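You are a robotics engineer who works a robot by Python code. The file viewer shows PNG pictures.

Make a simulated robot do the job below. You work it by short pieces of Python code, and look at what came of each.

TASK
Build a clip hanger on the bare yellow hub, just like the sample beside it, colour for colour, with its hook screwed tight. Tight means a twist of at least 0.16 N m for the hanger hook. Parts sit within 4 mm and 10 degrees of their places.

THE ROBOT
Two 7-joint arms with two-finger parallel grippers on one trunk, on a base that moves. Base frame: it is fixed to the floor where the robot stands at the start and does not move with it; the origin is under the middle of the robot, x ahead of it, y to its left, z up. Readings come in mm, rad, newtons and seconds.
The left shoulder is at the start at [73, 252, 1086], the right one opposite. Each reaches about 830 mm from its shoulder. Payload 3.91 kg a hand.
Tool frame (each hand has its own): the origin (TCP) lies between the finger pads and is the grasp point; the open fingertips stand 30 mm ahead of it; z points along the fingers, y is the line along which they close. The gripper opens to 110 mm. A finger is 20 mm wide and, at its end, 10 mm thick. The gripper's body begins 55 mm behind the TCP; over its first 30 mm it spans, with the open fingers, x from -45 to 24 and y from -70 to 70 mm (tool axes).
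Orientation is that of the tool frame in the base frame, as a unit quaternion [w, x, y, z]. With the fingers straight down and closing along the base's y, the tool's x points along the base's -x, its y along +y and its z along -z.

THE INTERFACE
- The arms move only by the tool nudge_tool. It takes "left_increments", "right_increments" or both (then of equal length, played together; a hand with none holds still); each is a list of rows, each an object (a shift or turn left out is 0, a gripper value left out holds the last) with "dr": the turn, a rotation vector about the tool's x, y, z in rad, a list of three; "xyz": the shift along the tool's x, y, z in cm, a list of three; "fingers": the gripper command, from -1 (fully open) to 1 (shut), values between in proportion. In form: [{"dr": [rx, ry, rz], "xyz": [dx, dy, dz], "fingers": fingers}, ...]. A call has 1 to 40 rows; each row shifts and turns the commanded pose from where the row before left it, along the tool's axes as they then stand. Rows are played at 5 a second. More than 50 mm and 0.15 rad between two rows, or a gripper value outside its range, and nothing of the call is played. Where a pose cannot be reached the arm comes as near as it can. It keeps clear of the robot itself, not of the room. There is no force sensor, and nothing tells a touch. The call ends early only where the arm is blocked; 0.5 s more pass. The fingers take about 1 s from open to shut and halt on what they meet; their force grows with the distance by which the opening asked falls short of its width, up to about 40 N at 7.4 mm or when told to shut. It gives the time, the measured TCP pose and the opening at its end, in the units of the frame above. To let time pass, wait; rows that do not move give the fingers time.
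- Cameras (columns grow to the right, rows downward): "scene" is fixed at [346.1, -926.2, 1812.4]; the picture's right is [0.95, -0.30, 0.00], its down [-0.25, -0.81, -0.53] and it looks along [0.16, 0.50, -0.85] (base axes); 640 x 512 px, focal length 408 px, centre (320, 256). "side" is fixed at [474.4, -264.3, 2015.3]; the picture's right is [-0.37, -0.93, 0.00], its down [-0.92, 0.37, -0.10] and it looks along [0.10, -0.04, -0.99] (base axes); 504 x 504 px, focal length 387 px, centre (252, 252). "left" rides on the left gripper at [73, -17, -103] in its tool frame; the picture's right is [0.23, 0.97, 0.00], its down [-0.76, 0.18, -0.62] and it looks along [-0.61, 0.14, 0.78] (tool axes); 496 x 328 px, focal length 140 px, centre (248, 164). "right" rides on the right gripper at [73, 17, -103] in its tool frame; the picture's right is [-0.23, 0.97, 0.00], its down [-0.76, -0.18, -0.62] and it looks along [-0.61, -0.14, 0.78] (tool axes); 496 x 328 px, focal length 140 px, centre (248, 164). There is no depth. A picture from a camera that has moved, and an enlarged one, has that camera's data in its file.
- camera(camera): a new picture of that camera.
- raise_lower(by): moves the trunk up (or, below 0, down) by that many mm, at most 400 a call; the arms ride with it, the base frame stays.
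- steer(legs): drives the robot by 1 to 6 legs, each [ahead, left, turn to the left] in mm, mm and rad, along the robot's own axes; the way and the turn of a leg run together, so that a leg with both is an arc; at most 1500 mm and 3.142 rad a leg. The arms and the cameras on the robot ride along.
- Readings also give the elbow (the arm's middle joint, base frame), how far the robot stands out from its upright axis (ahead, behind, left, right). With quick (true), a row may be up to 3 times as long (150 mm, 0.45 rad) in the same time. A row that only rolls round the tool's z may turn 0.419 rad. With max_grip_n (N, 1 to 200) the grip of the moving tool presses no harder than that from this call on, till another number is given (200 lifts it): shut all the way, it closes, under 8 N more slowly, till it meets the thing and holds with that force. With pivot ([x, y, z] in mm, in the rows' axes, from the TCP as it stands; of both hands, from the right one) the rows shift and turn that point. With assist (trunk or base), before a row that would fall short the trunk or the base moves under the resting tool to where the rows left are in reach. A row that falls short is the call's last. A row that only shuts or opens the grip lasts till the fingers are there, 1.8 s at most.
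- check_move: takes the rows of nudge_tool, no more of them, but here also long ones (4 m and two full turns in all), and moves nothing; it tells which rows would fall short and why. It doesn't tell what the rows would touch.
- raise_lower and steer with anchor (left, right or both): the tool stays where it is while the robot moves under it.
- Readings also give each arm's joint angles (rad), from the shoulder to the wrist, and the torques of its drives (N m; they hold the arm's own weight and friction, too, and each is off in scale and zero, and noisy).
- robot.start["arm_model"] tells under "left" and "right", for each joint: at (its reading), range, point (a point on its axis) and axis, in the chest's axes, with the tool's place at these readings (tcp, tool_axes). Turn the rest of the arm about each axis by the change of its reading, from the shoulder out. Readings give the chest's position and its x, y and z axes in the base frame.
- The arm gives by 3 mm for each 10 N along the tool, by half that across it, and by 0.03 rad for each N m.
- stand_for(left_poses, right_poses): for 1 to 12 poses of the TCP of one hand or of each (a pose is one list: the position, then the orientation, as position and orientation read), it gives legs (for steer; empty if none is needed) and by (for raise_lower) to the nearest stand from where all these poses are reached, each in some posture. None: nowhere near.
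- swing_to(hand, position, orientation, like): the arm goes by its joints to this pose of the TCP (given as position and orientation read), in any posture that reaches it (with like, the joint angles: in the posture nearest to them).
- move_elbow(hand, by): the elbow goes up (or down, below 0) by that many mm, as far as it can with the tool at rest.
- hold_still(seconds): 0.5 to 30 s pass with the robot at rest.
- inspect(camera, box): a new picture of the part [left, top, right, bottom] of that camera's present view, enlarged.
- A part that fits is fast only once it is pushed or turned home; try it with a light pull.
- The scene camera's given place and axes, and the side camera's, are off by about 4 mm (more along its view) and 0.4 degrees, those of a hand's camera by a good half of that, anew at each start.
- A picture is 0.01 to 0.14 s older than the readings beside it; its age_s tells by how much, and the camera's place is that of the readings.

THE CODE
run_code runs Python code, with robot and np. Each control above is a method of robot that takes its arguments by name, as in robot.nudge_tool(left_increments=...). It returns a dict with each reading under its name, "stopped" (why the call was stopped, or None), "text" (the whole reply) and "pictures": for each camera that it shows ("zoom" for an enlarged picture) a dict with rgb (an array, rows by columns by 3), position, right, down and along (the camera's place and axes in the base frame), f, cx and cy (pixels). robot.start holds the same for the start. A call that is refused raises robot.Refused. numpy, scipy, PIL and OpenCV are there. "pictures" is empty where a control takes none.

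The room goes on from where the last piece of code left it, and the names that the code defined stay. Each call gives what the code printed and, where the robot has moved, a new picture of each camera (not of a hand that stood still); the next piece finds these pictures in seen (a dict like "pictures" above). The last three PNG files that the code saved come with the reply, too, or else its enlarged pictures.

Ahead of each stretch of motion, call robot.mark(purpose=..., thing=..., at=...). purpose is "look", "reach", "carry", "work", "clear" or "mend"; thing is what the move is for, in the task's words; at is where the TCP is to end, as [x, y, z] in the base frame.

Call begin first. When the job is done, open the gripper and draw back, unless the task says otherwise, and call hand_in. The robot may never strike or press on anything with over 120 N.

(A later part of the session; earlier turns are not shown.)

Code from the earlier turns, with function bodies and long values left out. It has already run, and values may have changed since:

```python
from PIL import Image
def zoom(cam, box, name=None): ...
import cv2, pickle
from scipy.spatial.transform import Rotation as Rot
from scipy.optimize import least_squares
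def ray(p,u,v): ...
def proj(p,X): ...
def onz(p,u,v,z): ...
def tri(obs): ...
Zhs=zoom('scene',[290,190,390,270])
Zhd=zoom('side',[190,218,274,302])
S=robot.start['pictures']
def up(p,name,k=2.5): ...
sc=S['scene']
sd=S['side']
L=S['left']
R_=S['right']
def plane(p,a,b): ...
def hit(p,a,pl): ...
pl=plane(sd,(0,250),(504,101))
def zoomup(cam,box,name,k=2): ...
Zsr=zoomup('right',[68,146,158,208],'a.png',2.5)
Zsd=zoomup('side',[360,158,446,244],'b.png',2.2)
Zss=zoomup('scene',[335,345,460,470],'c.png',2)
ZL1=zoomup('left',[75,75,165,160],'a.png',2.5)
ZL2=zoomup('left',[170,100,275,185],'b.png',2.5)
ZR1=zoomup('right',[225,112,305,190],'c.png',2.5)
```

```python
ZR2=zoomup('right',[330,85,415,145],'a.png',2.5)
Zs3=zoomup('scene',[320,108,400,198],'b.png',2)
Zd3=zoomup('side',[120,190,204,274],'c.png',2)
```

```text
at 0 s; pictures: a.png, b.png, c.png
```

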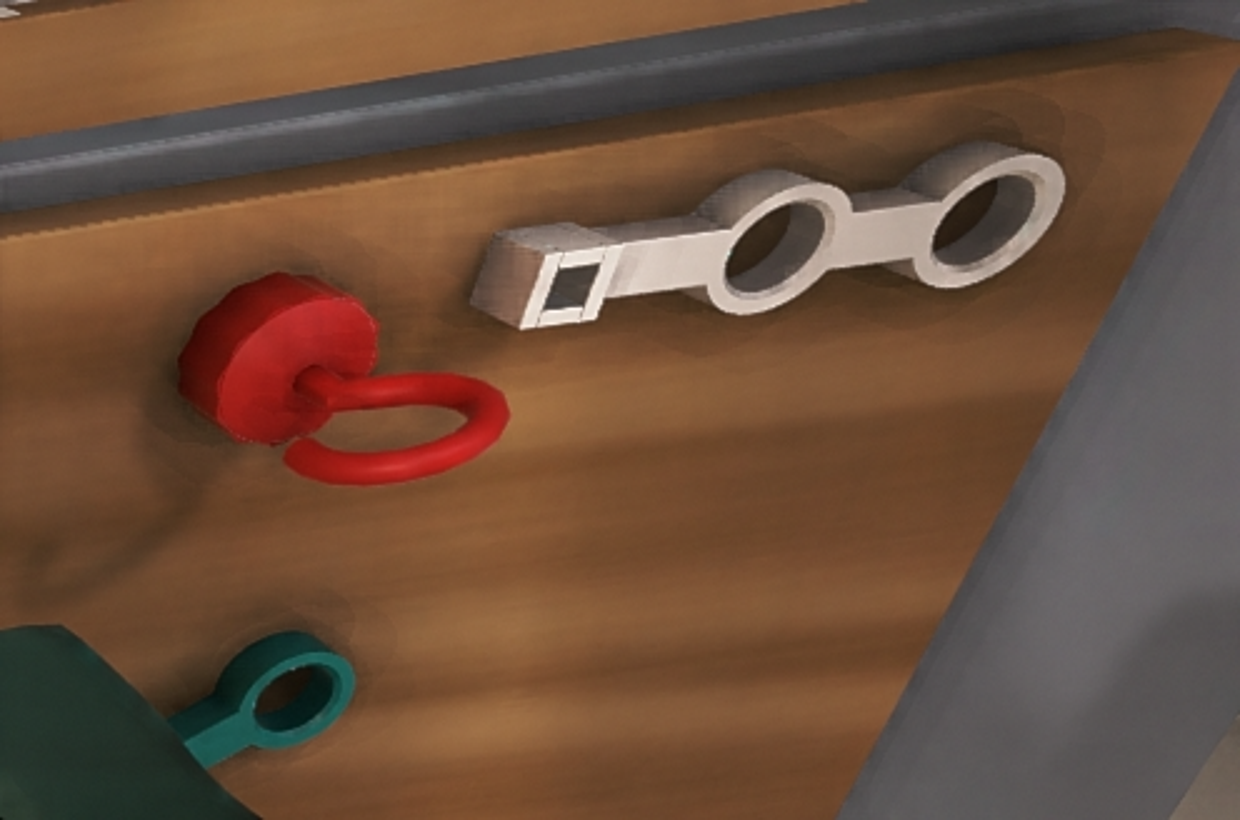

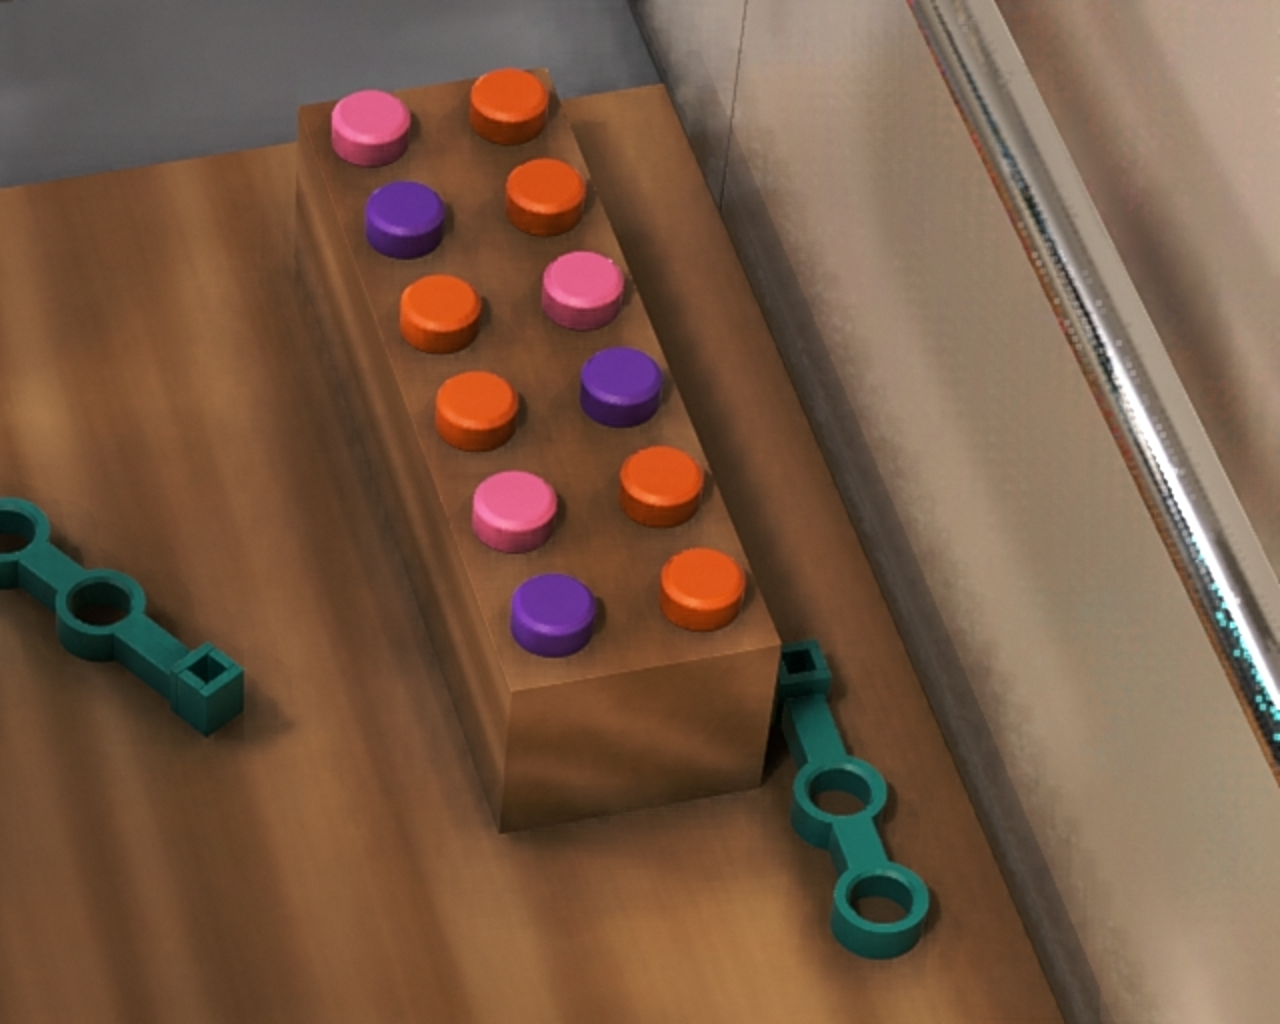

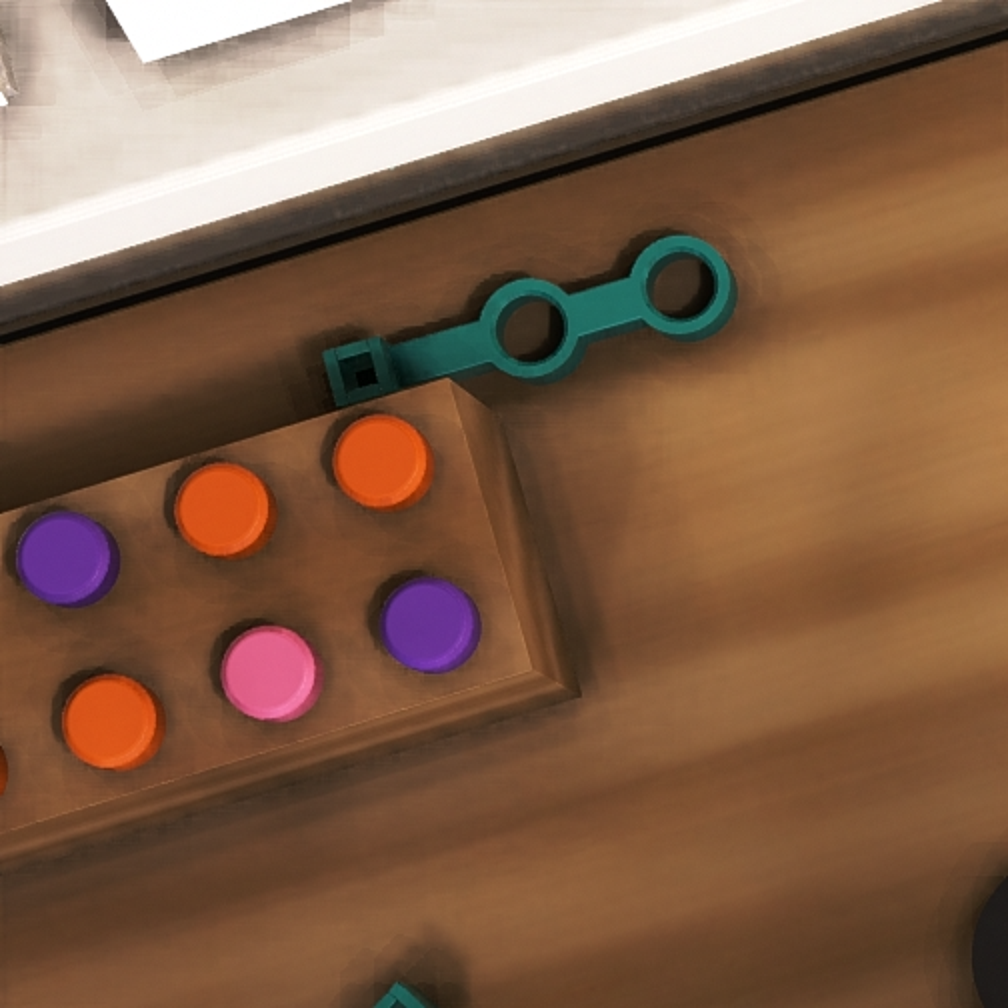

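```python
Zd1=zoom('side',[70,190,190,310]);Zd2=zoom('side',[92,262,176,346]);Zs2=zoom('scene',[255,110,345,182])
OB=[]
def add(cam,p,k,d):
    for n,(u,v) in d.items(): OB.append((cam,p,n,u/k,v/k))
add('scene',Zhs,1,dict(stud=(303,130),washer=(213,133),W1s=(478,342),W1a=(379,352),W1b=(289,352),W2s=(21,174),W2a=(77,241),W2b=(129,300),T1b=(516,174),T1a=(579,225)))
add('side',Zhd,1,dict(stud=(263.5,207),washer=(120,310),W1s=(350,65),W1a=(357,149),W2s=(190,484),W2a=(256,426),W2b=(316,374),T1b=(154,34)))
add('side',Zd2,1,dict(T2s=(368,78),T2a=(311,144),T2b=(255,204),W3s=(254,404),W3a=(173,427),W3b=(93,450)))
add('scene',Zs2,1,dict(T2s=(477,404),T2a=(410,360),T2b=(350,315),W3s=(139,302),W3a=(126,246),W3b=(114,188),cF5=(579,61),cF4=(600,118)))
add('side',Zd1,1,dict(cF5=(81,303),cF4=(137,286),cF3=(192,269),cB5=(64,245),cB4=(120,228),cB3=(176,211)))
add('side',Zd3,2,dict(cF0=(428,622),cF1=(269,671),cF2=(110,720),cB0=(380,460),cB1=(222,508),cB2=(64,557),T3s=(357,369),T3a=(527,327),T3b=(680,285)))
add('scene',Zs3,2,dict(cF0=(553,605),cF1=(514,502),cF2=(477,402),cF3=(440,305),cF4=(405,211),cF5=(370,119),cB0=(702,579),cB1=(661,477),cB2=(621,378),cB3=(583,282),cB4=(545,188),cB5=(509,98),T3s=(801,662),T3a=(840,791),T3b=(881,899),T2a=(101,601),T2s=(210,667)))
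add('left',ZL1,2.5,dict(stud=(337,552),washer=(894,437),W2s=(801,135),W2a=(673,148),W2b=(544,164),T1s=(568,763),T1a=(676,734),T1b=(767,712)))
add('left',ZL2,2.5,dict(W3s=(751,150),W3a=(879,187),W3b=(994,225),T2s=(400,429),T2a=(516,396),T2b=(620,372),cF0=(223,654),cF1=(334,680),cF2=(441,703),cF3=(546,725)))
add('right',ZR1,2.5,dict(stud=(485,655),washer=(727,373),W2s=(691,121),W2a=(557,188),W2b=(447,253),W1b=(346,435),W1s=(340,631),T1a=(511,723),T1b=(595,679)))
add('right',ZR2,2.5,dict(W3s=(571,288),W3a=(779,248),W3b=(990,220),T2b=(297,699)))
add('right',Zsr,2.5,dict(s1=(239,208),s2=(387,332),s3=(779,322),s4=(717,400),s5=(1069,614),s6=(912,584),s7=(908,772),s8=(812,693),s9=(126,436),s10=(305,470)))
add('side',Zsd,2.2,dict(s1=(710,1009),s2=(641,842),s3=(210,924),s4=(320,788),s6=(198,491),s7=(329,90),s8=(395,253),s9=(1014,628),s10=(837,599),s11=(820,173),s12=(713,304)))
add('scene',Zss,2,dict(s1=(233,595),s2=(383,550),s3=(321,169),s4=(434,272),s5=(707,59),s6=(687,199),s7=(1047,348),s8=(907,392),s9=(581,939),s10=(606,765),s11=(1008,800),s12=(876,679)))
names=sorted({o[2] for o in OB});cams=['scene','side','left','right']
def corr(p,c):
    # c: shift (cam axes right,down,along) and turn (cam axes)
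    B=np.array([p['right'],p['down'],p['along']]).T
    U,_,Vt=np.linalg.svd(B);B=U@Vt
    B2=B@Rot.from_rotvec(c[3:]).as_matrix()
    q=dict(p);q['position']=np.array(p['position'])+B@c[:3];q['right'],q['down'],q['along']=B2.T
    return q
X0={}
for n in names:
    ob=[(o[1],o[3],o[4]) for o in OB if o[2]==n]
    X0[n]=tri(ob)[0] if len(ob)>1 else onz(*ob[0],812)
def res(x):
    C={c:x[6*i:6*i+6] for i,c in enumerate(cams)};X=dict(zip(names,x[24:].reshape(-1,3)))
    r=[]
    cache={}
    for cam,p,n,u,v in OB:
        if id(p) not in cache: cache[id(p)]=corr(p,C[cam])
        r+=list((proj(cache[id(p)],X[n])-[u,v])/0.6)
    for c in cams:
        s=(4,4,6,.007,.007,.007) if c in('scene','side') else (2,2,2.5,.004,.004,.004)
        r+=list(C[c]/np.array(s))
    for grp in ([n for n in names if n[0] in 'WT' and n[2] in 'ab'],[n for n in names if n[0] in 'WT' and n[2]=='s'],[n for n in names if n[0]=='c'],[n for n in names if n[0]=='s' and n!='stud']):
        z=np.array([X[n][2] for n in grp]);r+=list((z-z.mean())/0.2)
    return np.array(r)
x0=np.concatenate([np.zeros(24)]+[X0[n] for n in names])
sol=least_squares(res,x0,x_scale='jac',loss='soft_l1')
CC={c:sol.x[6*i:6*i+6] for i,c in enumerate(cams)};XP=dict(zip(names,sol.x[24:].reshape(-1,3)))
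for c in cams: print(c,CC[c][:3],np.degrees(CC[c][3:]))
for n in names: print(n,XP[n])
r=res(sol.x)[:2*len(OB)].reshape(-1,2)*.6
print('rms',r.std(),[(OB[i][0],OB[i][2],r[i]) for i in range(len(OB)) if np.abs(r[i]).max()>1.2])
```

```text
scene [-0.87  6.81  4.43] [-0.36  0.02 -0.1 ]
side [-1.73  0.76  0.01] [ 0.19  0.11 -0.09]
left [ 0.64  0.88 -2.31] [-0.27  0.09  0.03]
right [-0.45  0.2   1.57] [-0.14 -0.03  0.04]
T1a [ 745.06 -276.33  779.09]
T1b [ 727.15 -238.43  779.04]
T1s [ 765.9  -318.05  785.42]
T2a [623.54  46.71 779.16]
T2b [604.36  84.68 779.12]
T2s [644.47   4.89 785.42]
T3a [808.88 -90.1  779.04]
T3b [ 804.67 -132.61  779.05]
T3s [813.37 -44.48 785.39]
W1a [ 628.48 -317.13  779.16]
W1b [ 587.93 -304.37  779.11]
W1s [ 672.03 -330.18  785.52]
W2a [ 510.71 -213.45  779.08]
W2b [ 524.77 -253.32  779.05]
W2s [ 495.09 -170.35  785.36]
W3a [511.15 163.73 779.18]
W3b [515.31 206.27 779.06]
W3s [506.91 117.88 785.43]
cB0 [774.71 -50.6  836.18]
cB1 [777.83  -8.64 836.17]
cB2 [780.76  33.32 836.16]
cB3 [784.35  75.53 836.12]
cB4 [787.41 117.82 836.12]
cB5 [790.58 159.82 836.11]
cF0 [730.56 -47.58 836.16]
cF1 [733.67  -5.49 836.17]
cF2 [736.77  36.47 836.16]
cF3 [739.89  78.75 836.13]
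cF4 [742.99 120.34 836.15]
cF5 [746.17 162.36 836.16]
s1 [ 453.56 -788.23  856.35]
s10 [ 532.33 -856.74  856.37]
s11 [ 628.82 -895.67  856.37]
s12 [ 608.72 -858.63  856.36]
s2 [ 495.8  -789.41  856.31]
s3 [ 515.56 -686.99  856.3 ]
s4 [ 535.7  -724.12  856.37]
s5 [ 633.77 -690.32  856.38]
s6 [ 611.88 -726.2   856.36]
s7 [ 690.75 -794.38  856.35]
s8 [ 648.35 -793.39  856.34]
s9 [ 510.49 -892.74  856.36]
stud [ 605.7  -259.85  886.16]
washer [ 594.55 -167.97  775.54]
rms 0.3833407283620722 [('scene', 'washer', array([ 1.23, -0.12])), ('scene', 'W1s', array([-0.14,  2.23])), ('scene', 'W2s', array([-0.08, -1.68])), ('scene', 'T2a', array([0.07, 1.3 ]))]
at 0 s; pictures: 026_zoom.png, 027_zoom.png, 028_zoom.png
```

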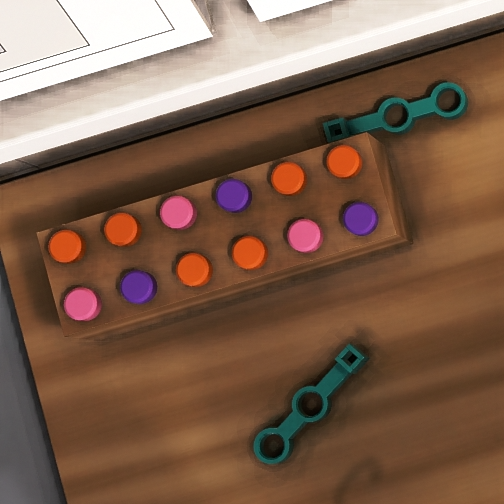

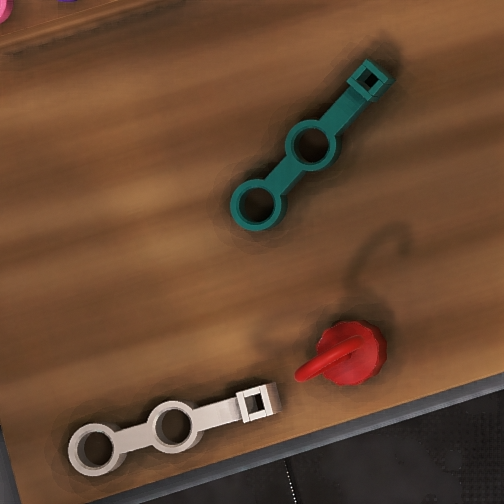

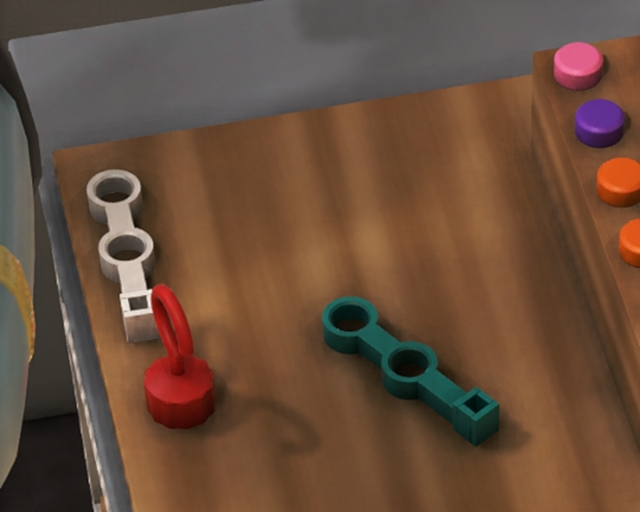

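```python
def cp(p,cam): return corr(p,CC[cam])
def vert(p,uv,xy):
    # height on the vertical through xy that the ray passes nearest
    o,d=ray(p,*uv);t=((np.array(xy[:2])-o[:2])@d[:2])/(d[:2]@d[:2]);X=o+t*d;return X[2],np.linalg.norm(X[:2]-np.array(xy[:2]))
s3=cp(Zs3,'scene');d3=cp(Zd3,'side');l1=cp(ZL1,'left');l2=cp(ZL2,'left');r1=cp(ZR1,'right');r2=cp(ZR2,'right');hs=cp(Zhs,'scene');hd=cp(Zhd,'side');sr=cp(Zsr,'right');s2=cp(Zs2,'scene');d2=cp(Zd2,'side')
A=tri([(s3,513/2,690/2),(d3,533/2,669/2),(l2,176/2.5,596/2.5)]);print('rack top FR',A)
B=tri([(s3,780/2,641/2),(d3,449/2,379/2)]);print('rack top BR',B)
print('rack bottom',tri([(s3,501/2,832/2),(d3,581/2,696/2),(r1,1017/2.5,562/2.5)]))
print('rack top FL',onz(s3,299/2,107/2,A[0][2]),'BL',onz(s3,549/2,68/2,A[0][2]))
print('board back', [onz(d3,u/2,v/2,767) for u,v in [(0,345),(1008,43)]], [onz(s3,u/2,v/2,767) for u,v in [(665,85),(1063,1020)]])
print('wall foot',[onz(s3,u/2,v/2,757) for u,v in [(632,5),(1100,985)]],[onz(cp(sc,'scene'),*a,757) for a in [(1047/2,996/2),(716/2,203/2),(690/2,1020/2)]])
pl=plane(cp(L,'left'),(0,562/2.5),(170/2.5,578/2.5))
for a in [(865/2,412/2),(723/2,112/2)]: print('rail',hit(cp(sc,'scene'),a,pl))
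print('stud base',tri([(l1,455/2.5,497/2.5),(r1,485/2.5,575/2.5),(hs,302,185)]))
print('hook base top',tri([(l2,590/2.5,134/2.5),(r2,305/2.5,380/2.5),(s2,179,370)]))
print('hook top',tri([(l2,572/2.5,190/2.5),(r2,490/2.5,415/2.5),(s2,163,297)]))
def ortho(p,z,c,size=120,res=0.15,yaw=0):
    n=int(size/res);g=(np.arange(n)+.5-n/2)*res
    # picture: right = heading yaw, up = yaw+90
    ex=np.array([np.cos(yaw),np.sin(yaw),0]);ey=np.array([-np.sin(yaw),np.cos(yaw),0])
    P=np.array([c[0],c[1],z])+g[None,:,None]*ex-g[:,None,None]*ey
    uv=proj(p,P).astype(np.float32)-0.5
    return cv2.remap(p['rgb'],uv[...,0],uv[...,1],cv2.INTER_CUBIC)
a=XP['W2b']-XP['W2s'];yaw=np.arctan2(a[1],a[0]);c=XP['W2a']
ims=[ortho(p,z,c,130,0.1,yaw)[500:800] for p,z in[(hd,779.1),(r1,779.1),(r1,785.4)]]
Image.fromarray(np.vstack(ims)).save('a.png')
Image.fromarray(ortho(hd,868,XP['stud'],100,0.1,0)).save('b.png')
```

```text
rack top FR (array([711.75, -66.98, 827.4 ]), [np.float64(0.3880756139439643), np.float64(0.6844372096709264), np.float64(0.42101076772328583)])
rack top BR (array([790.25, -73.41, 829.18]), [np.float64(0.402328951301658), np.float64(0.40232895130151564)])
rack bottom (array([711.76, -66.85, 768.5 ]), [np.float64(0.647164816809692), np.float64(0.6339876194901521), np.float64(0.7521323957311015)])
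rack top FL [730.23 184.62 827.4 ] BL [810.83 178.62 827.4 ]
board back [array([860.22,  47.32, 767.  ]), array([ 838.09, -238.54,  767.  ])] [array([873.66, 227.68, 767.  ]), array([ 843.15, -181.69,  767.  ])]
wall foot [array([882.19, 280.18, 757.  ]), array([ 863.42, -165.54,  757.  ])] [array([  779.63, -1047.17,   757.  ]), array([891.53, 320.32, 757.  ]), array([ 395.83, -951.03,  757.  ])]
rail [ 759.31 -453.07 1079.89]
rail [ 818.2   159.21 1057.97]
stud base (array([ 607.25, -259.76,  845.59]), [np.float64(0.07874419946290073), np.float64(0.5920123221625962), np.float64(0.6002018943123236)])
hook base top (array([513.52,  64.66, 788.21]), [np.float64(0.8233067226101223), np.float64(0.7236234820113797), np.float64(0.6139663956770579)])
hook top (array([509.4 ,  68.41, 836.5 ]), [np.float64(3.015276984330954), np.float64(4.604420461172792), np.float64(2.4396054217204526)])
at 0 s; pictures: a.png, b.png
```

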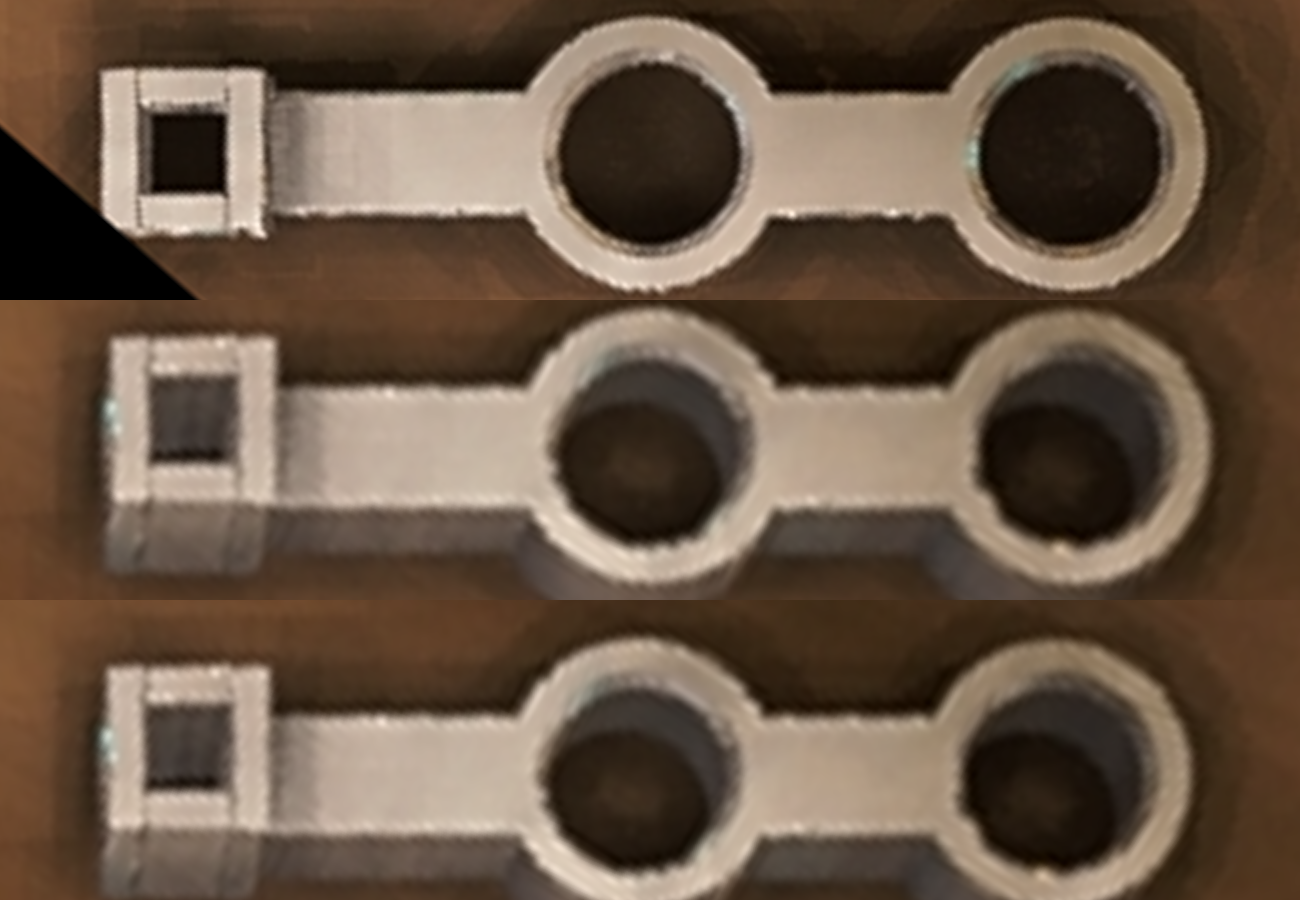

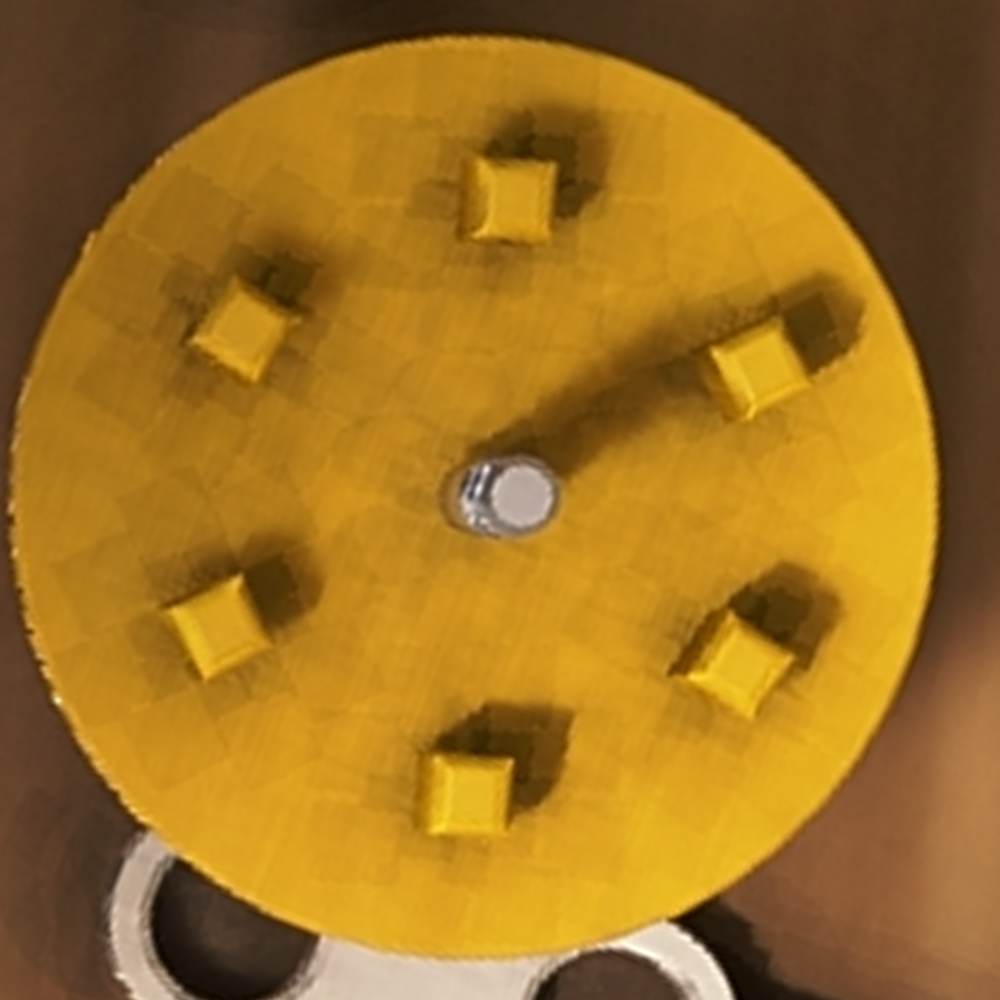

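```python
Zw1=zoomup('side',[205,305,345,445],'a.png',2)
Zw2=zoomup('side',[0,355,130,485],'b.png',2)
Zw3=zoomup('scene',[170,0,400,184],'c.png',2)
for h,z in(('right',Zw1),('left',Zw2)):
    P=np.array(robot.start[h+'_position'])
    print(h,[proj(cp(z,'side'),P+[0,0,k])*2 for k in(-30,0,55,135,190)],[proj(cp(Zw3,'scene'),P+[0,0,k])*2 for k in(-30,0,55,135,190)])
```

```text
right [array([318.63, 258.62]), array([318.15, 270.06]), array([317.2 , 293.17]), array([315.56, 332.84]), array([314.21, 365.4 ])] [array([403.08, 932.34]), array([391.5 , 881.29]), array([368.57, 780.16]), array([330.6 , 612.71]), array([300.67, 480.7 ])]
left [array([776.34, 224.32]), array([735.33, 248.73]), array([652.16, 298.24]), array([508.58, 383.71]), array([389.88, 454.36])] [array([328.73, 395.39]), array([317.17, 339.6 ]), array([294.53, 230.34]), array([257.8 ,  53.09]), array([229.49, -83.53])]
at 0 s; pictures: a.png, b.png, c.png
```

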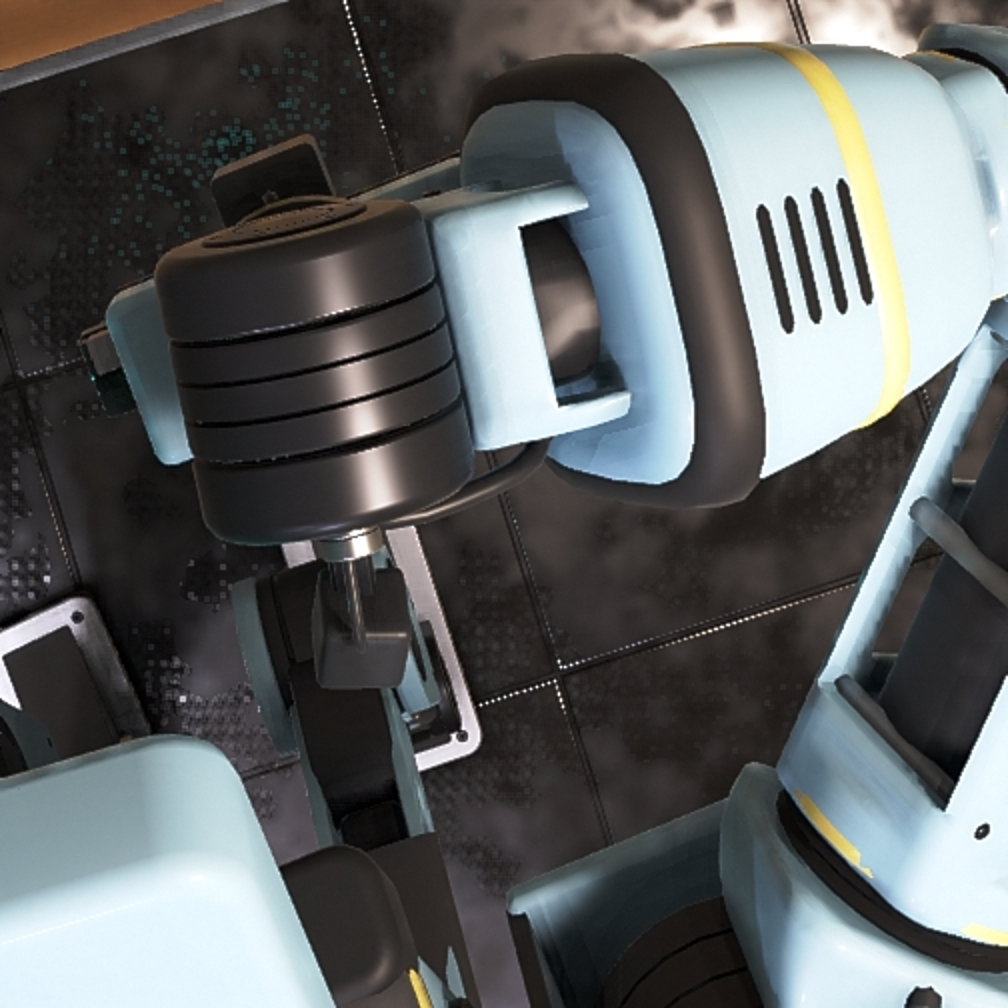

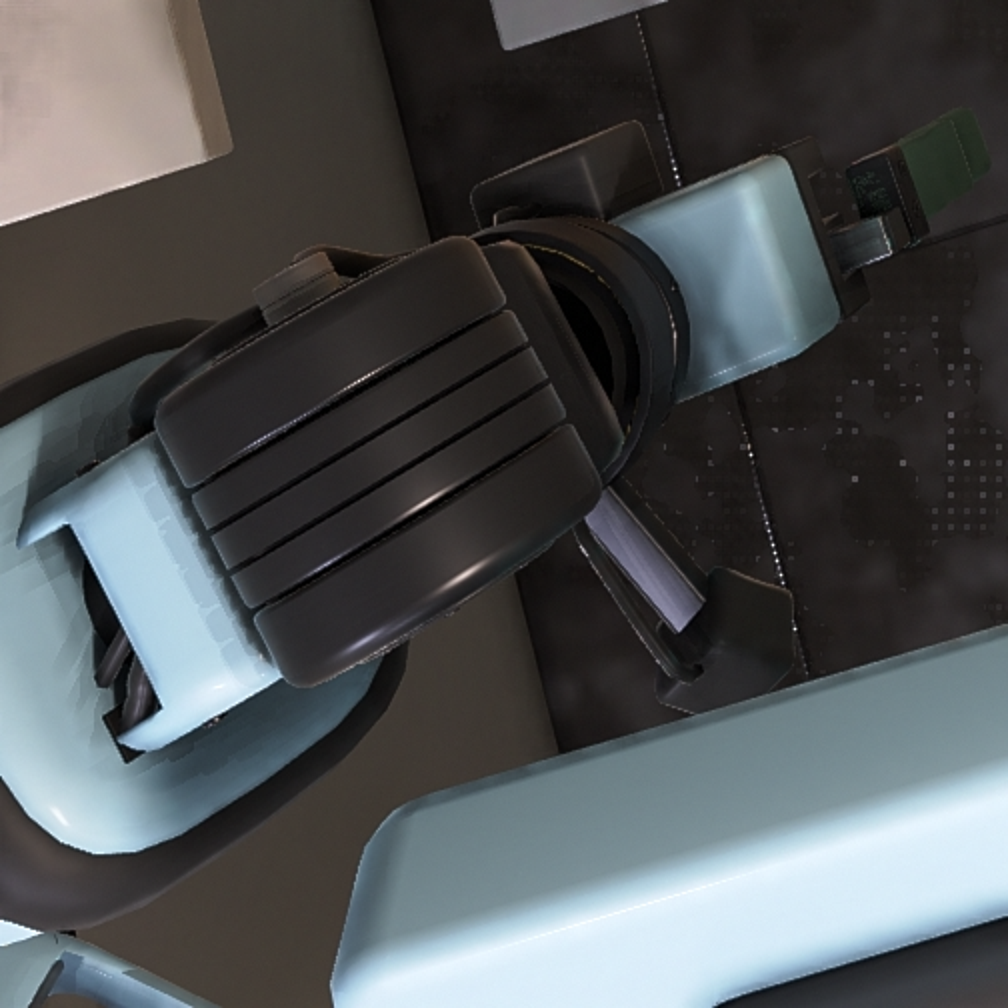

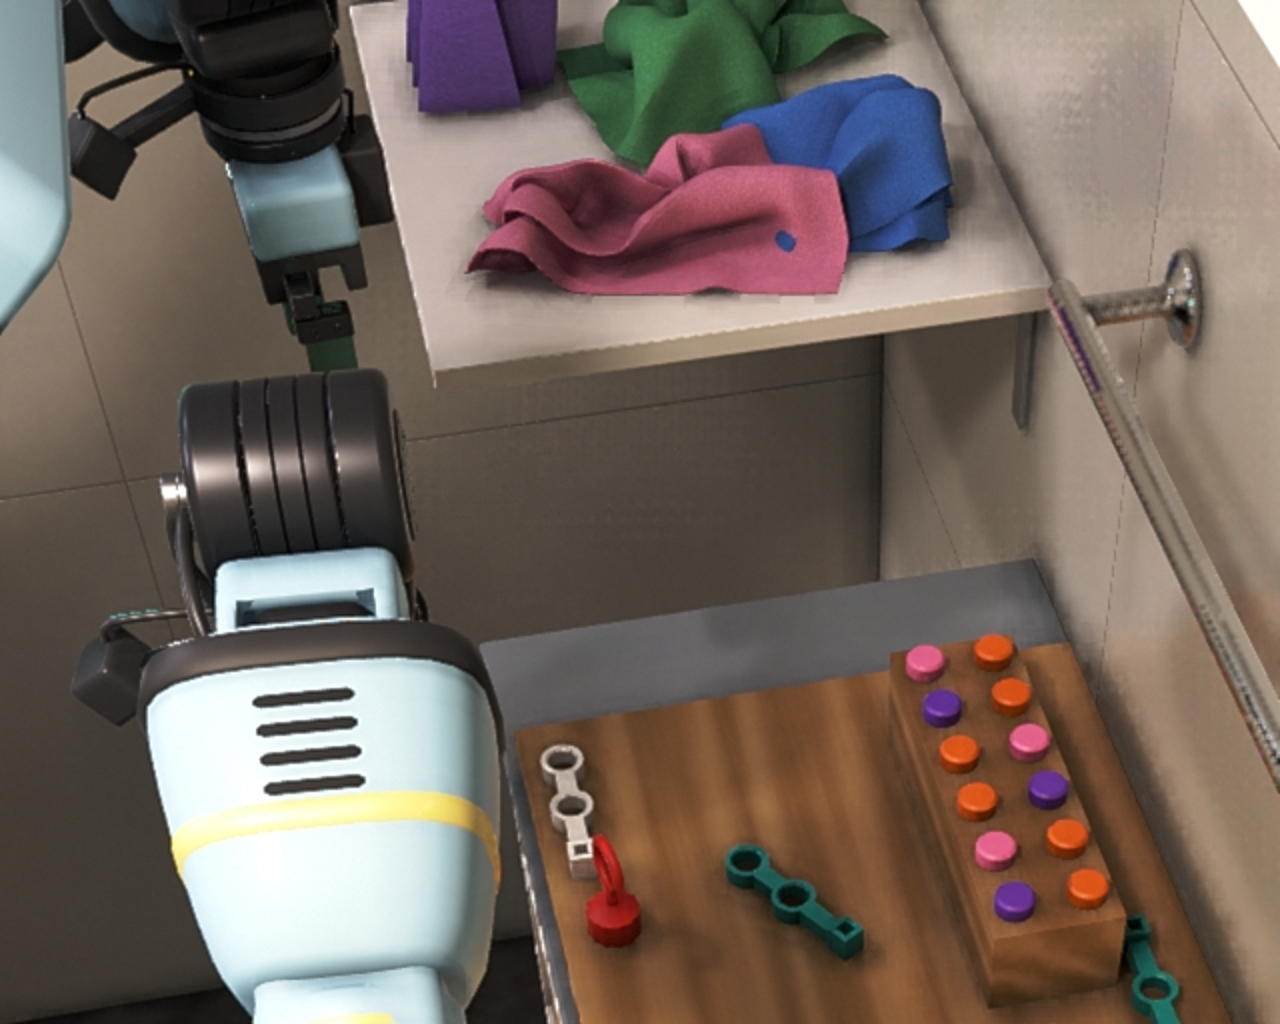

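```python
w3=cp(Zw3,'scene');scc=cp(sc,'scene')
th=np.arctan2(XP['cF5'][0]-XP['cF0'][0],XP['cF5'][1]-XP['cF0'][1]);print('board yaw',np.degrees(th))
NW=np.array([np.cos(th),-np.sin(th),0]) # toward wall
TW=np.array([np.sin(th),np.cos(th),0])
print('T3',XP['T3a']@NW,XP['T3b']@NW,XP['T3s']@NW,'cB',XP['cB0']@NW,'cF',XP['cF0']@NW,'hub',XP['stud']@NW, 'rack back',B[0]@NW)
for z in (750,757,762): print('counter back',z,[onz(scc,*a,z)@NW for a in [(1047/2,996/2)]],onz(w3,1033/2,560/2,z)@NW, 'board back',onz(d3,0,345/2,767)@NW,onz(d3,504,43/2,767)@NW,onz(s3,665/2,85/2,767)@NW,onz(s3,1063/2,510,767)@NW)
for wd in (855,865,875):
    f1=hit(w3,(1187/2,298/2),(NW*wd,NW));f2=hit(scc,(919/2,394/2),(NW*wd,NW))
    a=onz(w3,1075/2,312/2,f1[2]);b=onz(scc,865/2,408/2,f2[2])
    print(wd,f1,f2,a,b,a@NW,b@NW)
pl=plane(cp(L,'left'),(0,562/2.5),(170/2.5,578/2.5))
print(hit(scc,(865/2,408/2),pl),hit(scc,(865/2,408/2),pl)@NW)
Zl=zoomup('left',[0,150,120,250],'a.png',2.5)
Zl2=zoomup('left',[270,100,496,328],'b.png',2.5)
Zs4=zoomup('scene',[400,160,490,232],'c.png',2)
```

```text
board yaw 4.251971628192981
T3 813.3377536773753 812.2840556306476 814.4267430075993 cB 776.3325010279278 cF 732.0804932273841 hub 623.2984604131781 rack back 793.5212722702964
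counter back 750 [np.float64(858.0820832875388)] 860.5329309809517 board back 854.3407465419683 853.4736845192589 854.369418586118 854.302531804642
counter back 757 [np.float64(855.1236548330821)] 857.558241657105 board back 854.3407465419683 853.4736845192589 854.369418586118 854.302531804642
counter back 762 [np.float64(853.0104916513272)] 855.4334635686432 board back 854.3407465419683 853.4736845192589 854.369418586118 854.302531804642
855 [ 865.43  108.48 1087.42] [ 823.64 -453.61 1088.96] [ 804.01  114.4  1087.42] [ 756.59 -453.86 1088.96] 793.3189611350618 788.1584577034519
865 [ 877.2   131.92 1071.22] [ 834.46 -442.87 1072.79] [ 814.4   137.97 1071.22] [ 765.9  -443.12 1072.79] 801.9260277037276 796.6489854153689
875 [ 888.97  155.35 1055.01] [ 845.29 -432.13 1056.62] [ 824.78  161.54 1055.01] [ 775.21 -432.39 1056.62] 810.5330942723932 805.1395131272859
[ 762.51 -447.04 1078.68] 793.5539339627217
at 0 s; pictures: a.png, b.png, c.png
```

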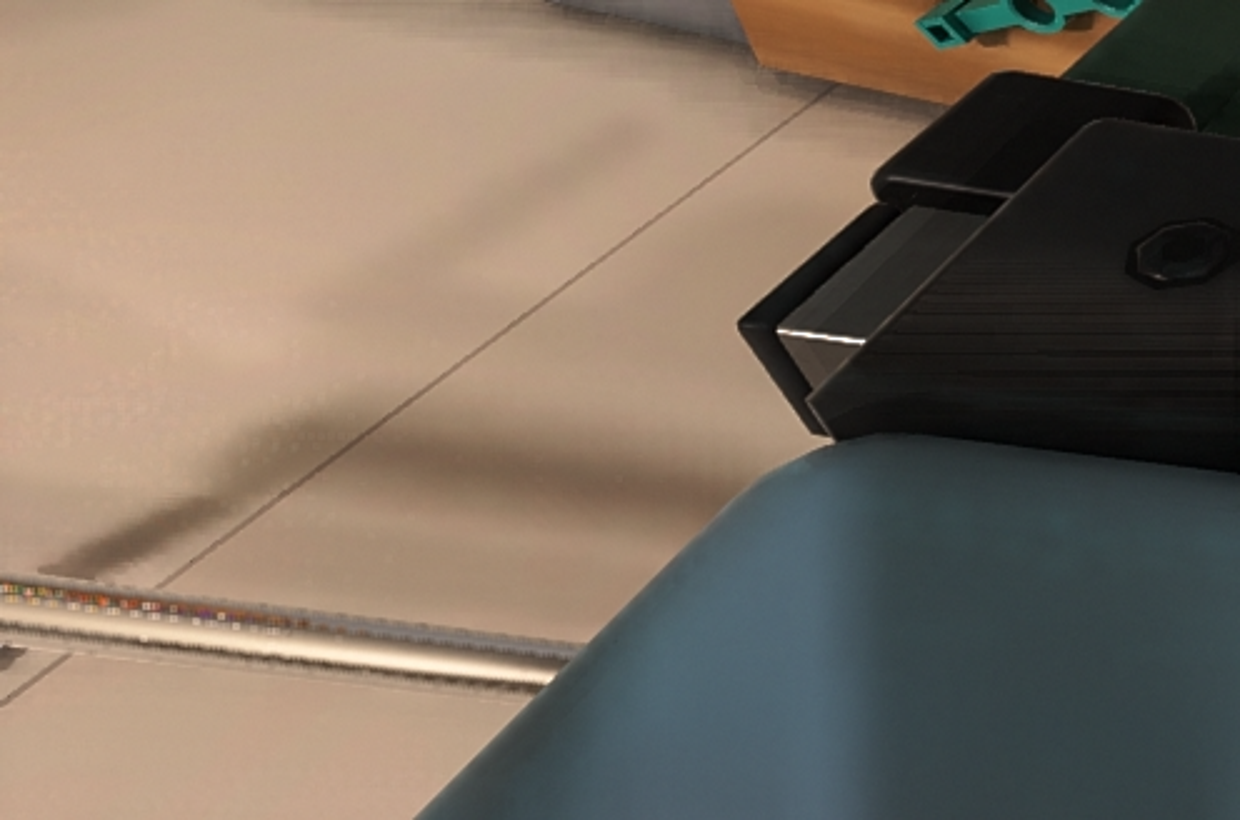

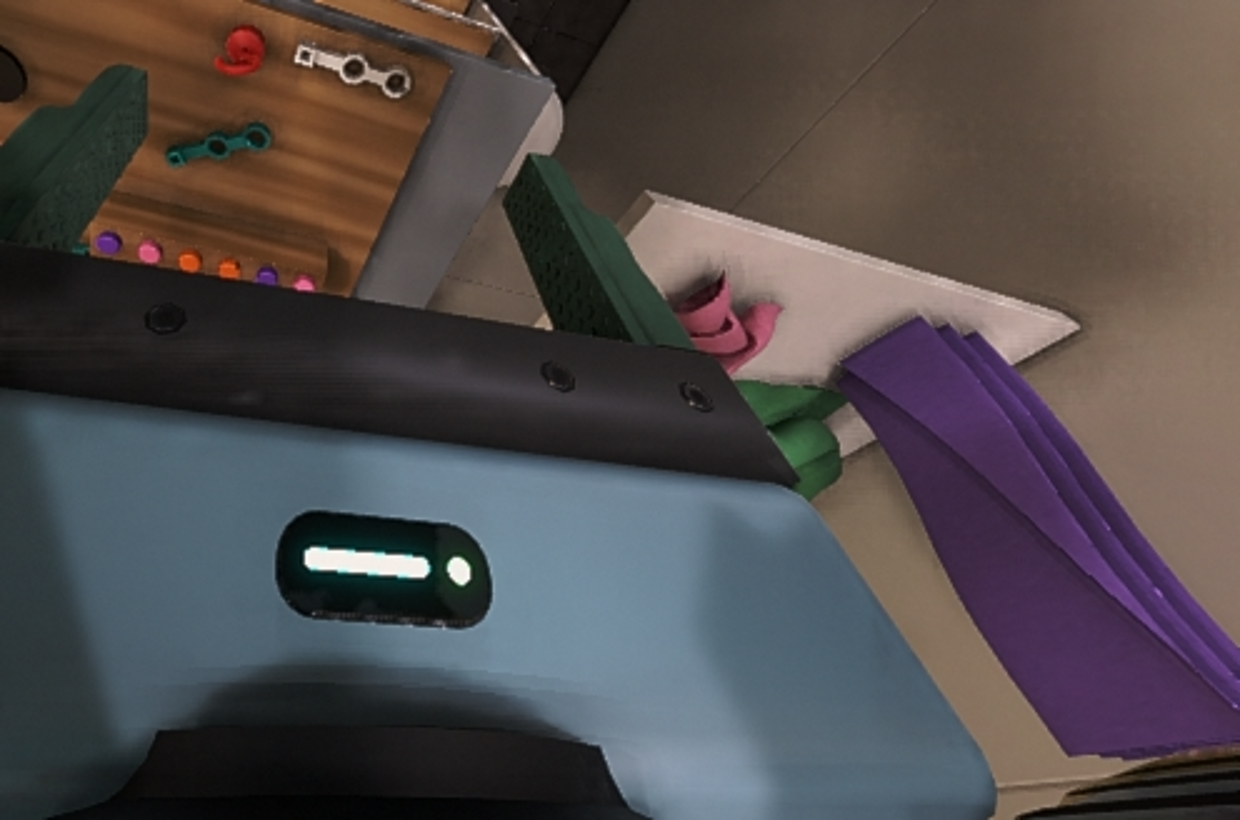

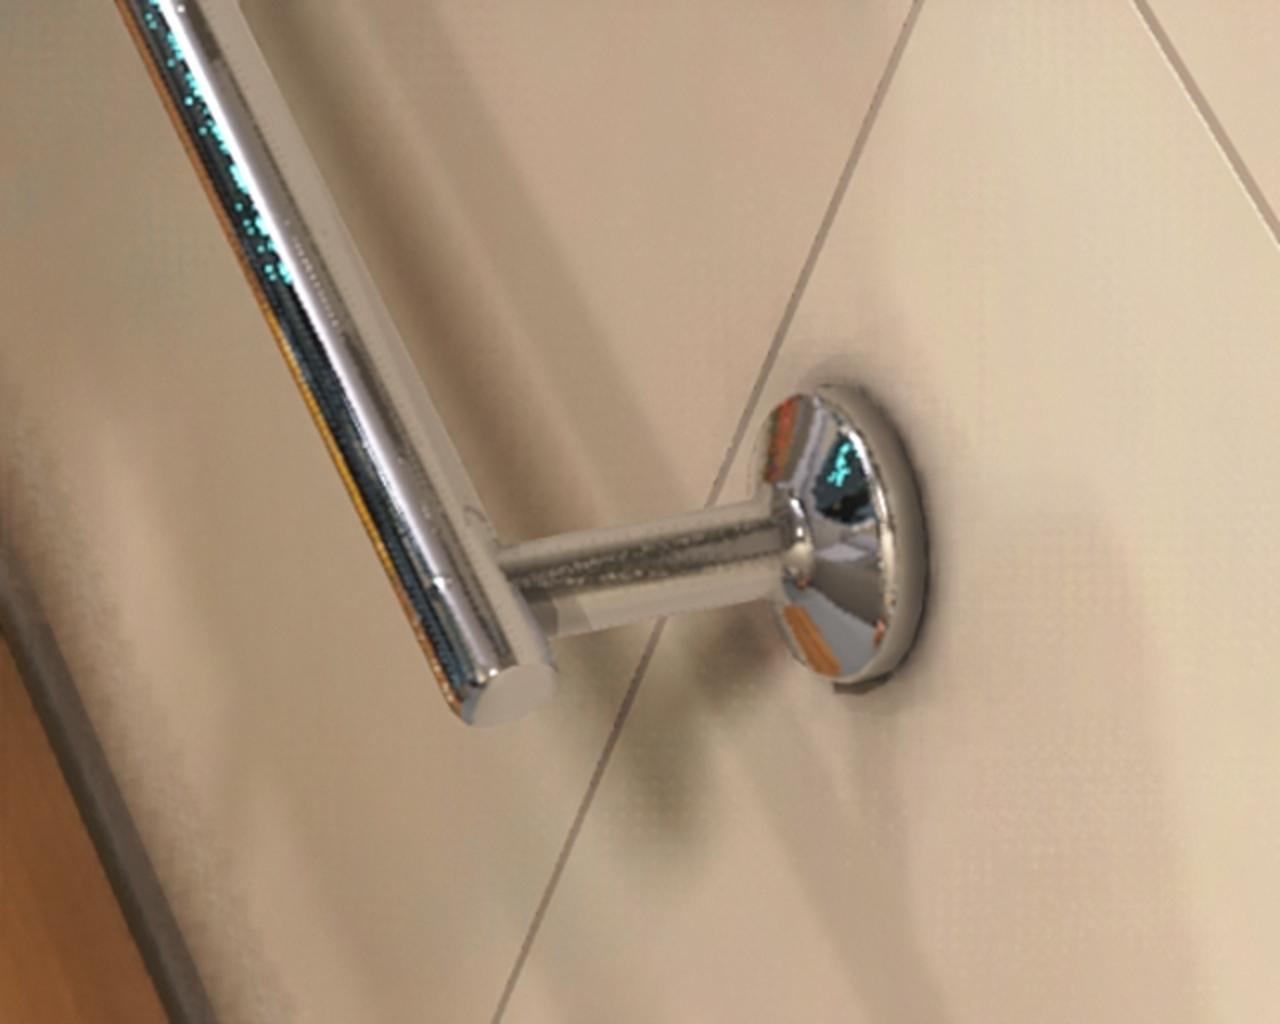

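```python
def q2R(q): return Rot.from_quat([q[1],q[2],q[3],q[0]]).as_matrix()
def tool(st,h): return np.array(st[h+'_position'],float),q2R(st[h+'_orientation'])
def to_tool(p,P,R):
    q=dict(p);q['position']=R.T@(np.array(p['position'])-P)
    for k in('right','down','along'): q[k]=R.T@np.array(p[k])
    return q
for h in('right','left'):
    P,R=tool(robot.start,h);t=to_tool(S[h],P,R);print(h,t['position'],[np.round(t[k],4).tolist() for k in('right','down','along')])
P,R=tool(robot.start,'right')
Zf=zoomup('right',[280,110,390,190],'a.png',2.5);Zf2=zoomup('right',[125,135,225,215],'b.png',2.5)
t=to_tool(cp(ZR1,'right'),P,R)
for uv in[(1015,95),(1017,278),(1235,635)]: print(hit(t,np.array(uv)/2.5,(np.array([0,55,0]),np.array([0,1,0]))))
for n,uv,y in[('knee',(415/2,590/2),-150),('hip',(120/2,550/2),-150),('toe',(437/2,660/2),-110),('chest',(325/2,310/2),-150)]: print(n,hit(scc,uv,(np.array([0,y,0]),np.array([0,1,0]))))
print('corner',hit(w3,(882/2,500/2),(NW*860,NW)),'shelf',hit(w3,(1050/2,285/2),(NW*860,NW)))
Zc=zoomup('right',[40,55,460,150],'c.png',2.5)
```

```text
right [  72.9   16.3 -102.7] [[-0.2275, 0.9738, 0.0011], [-0.7614, -0.1772, -0.6237], [-0.6071, -0.1428, 0.7817]]
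left [  72.    -16.8  -101.67] [[0.2305, 0.973, -0.0023], [-0.7605, 0.1787, -0.6244], [-0.6071, 0.1457, 0.7812]]
[ 8.43 55.   31.01]
[-10.34  55.    29.85]
[-11.08  55.   -22.19]
knee [ 142.95 -150.    409.71]
hip [-209.13 -150.    755.57]
toe [ 101.75 -110.    -15.62]
chest [ 202.25 -150.   1114.22]
corner [919.3  765.67 490.97] shelf [888.35 349.37 947.81]
at 0 s; pictures: a.png, b.png, c.png
```

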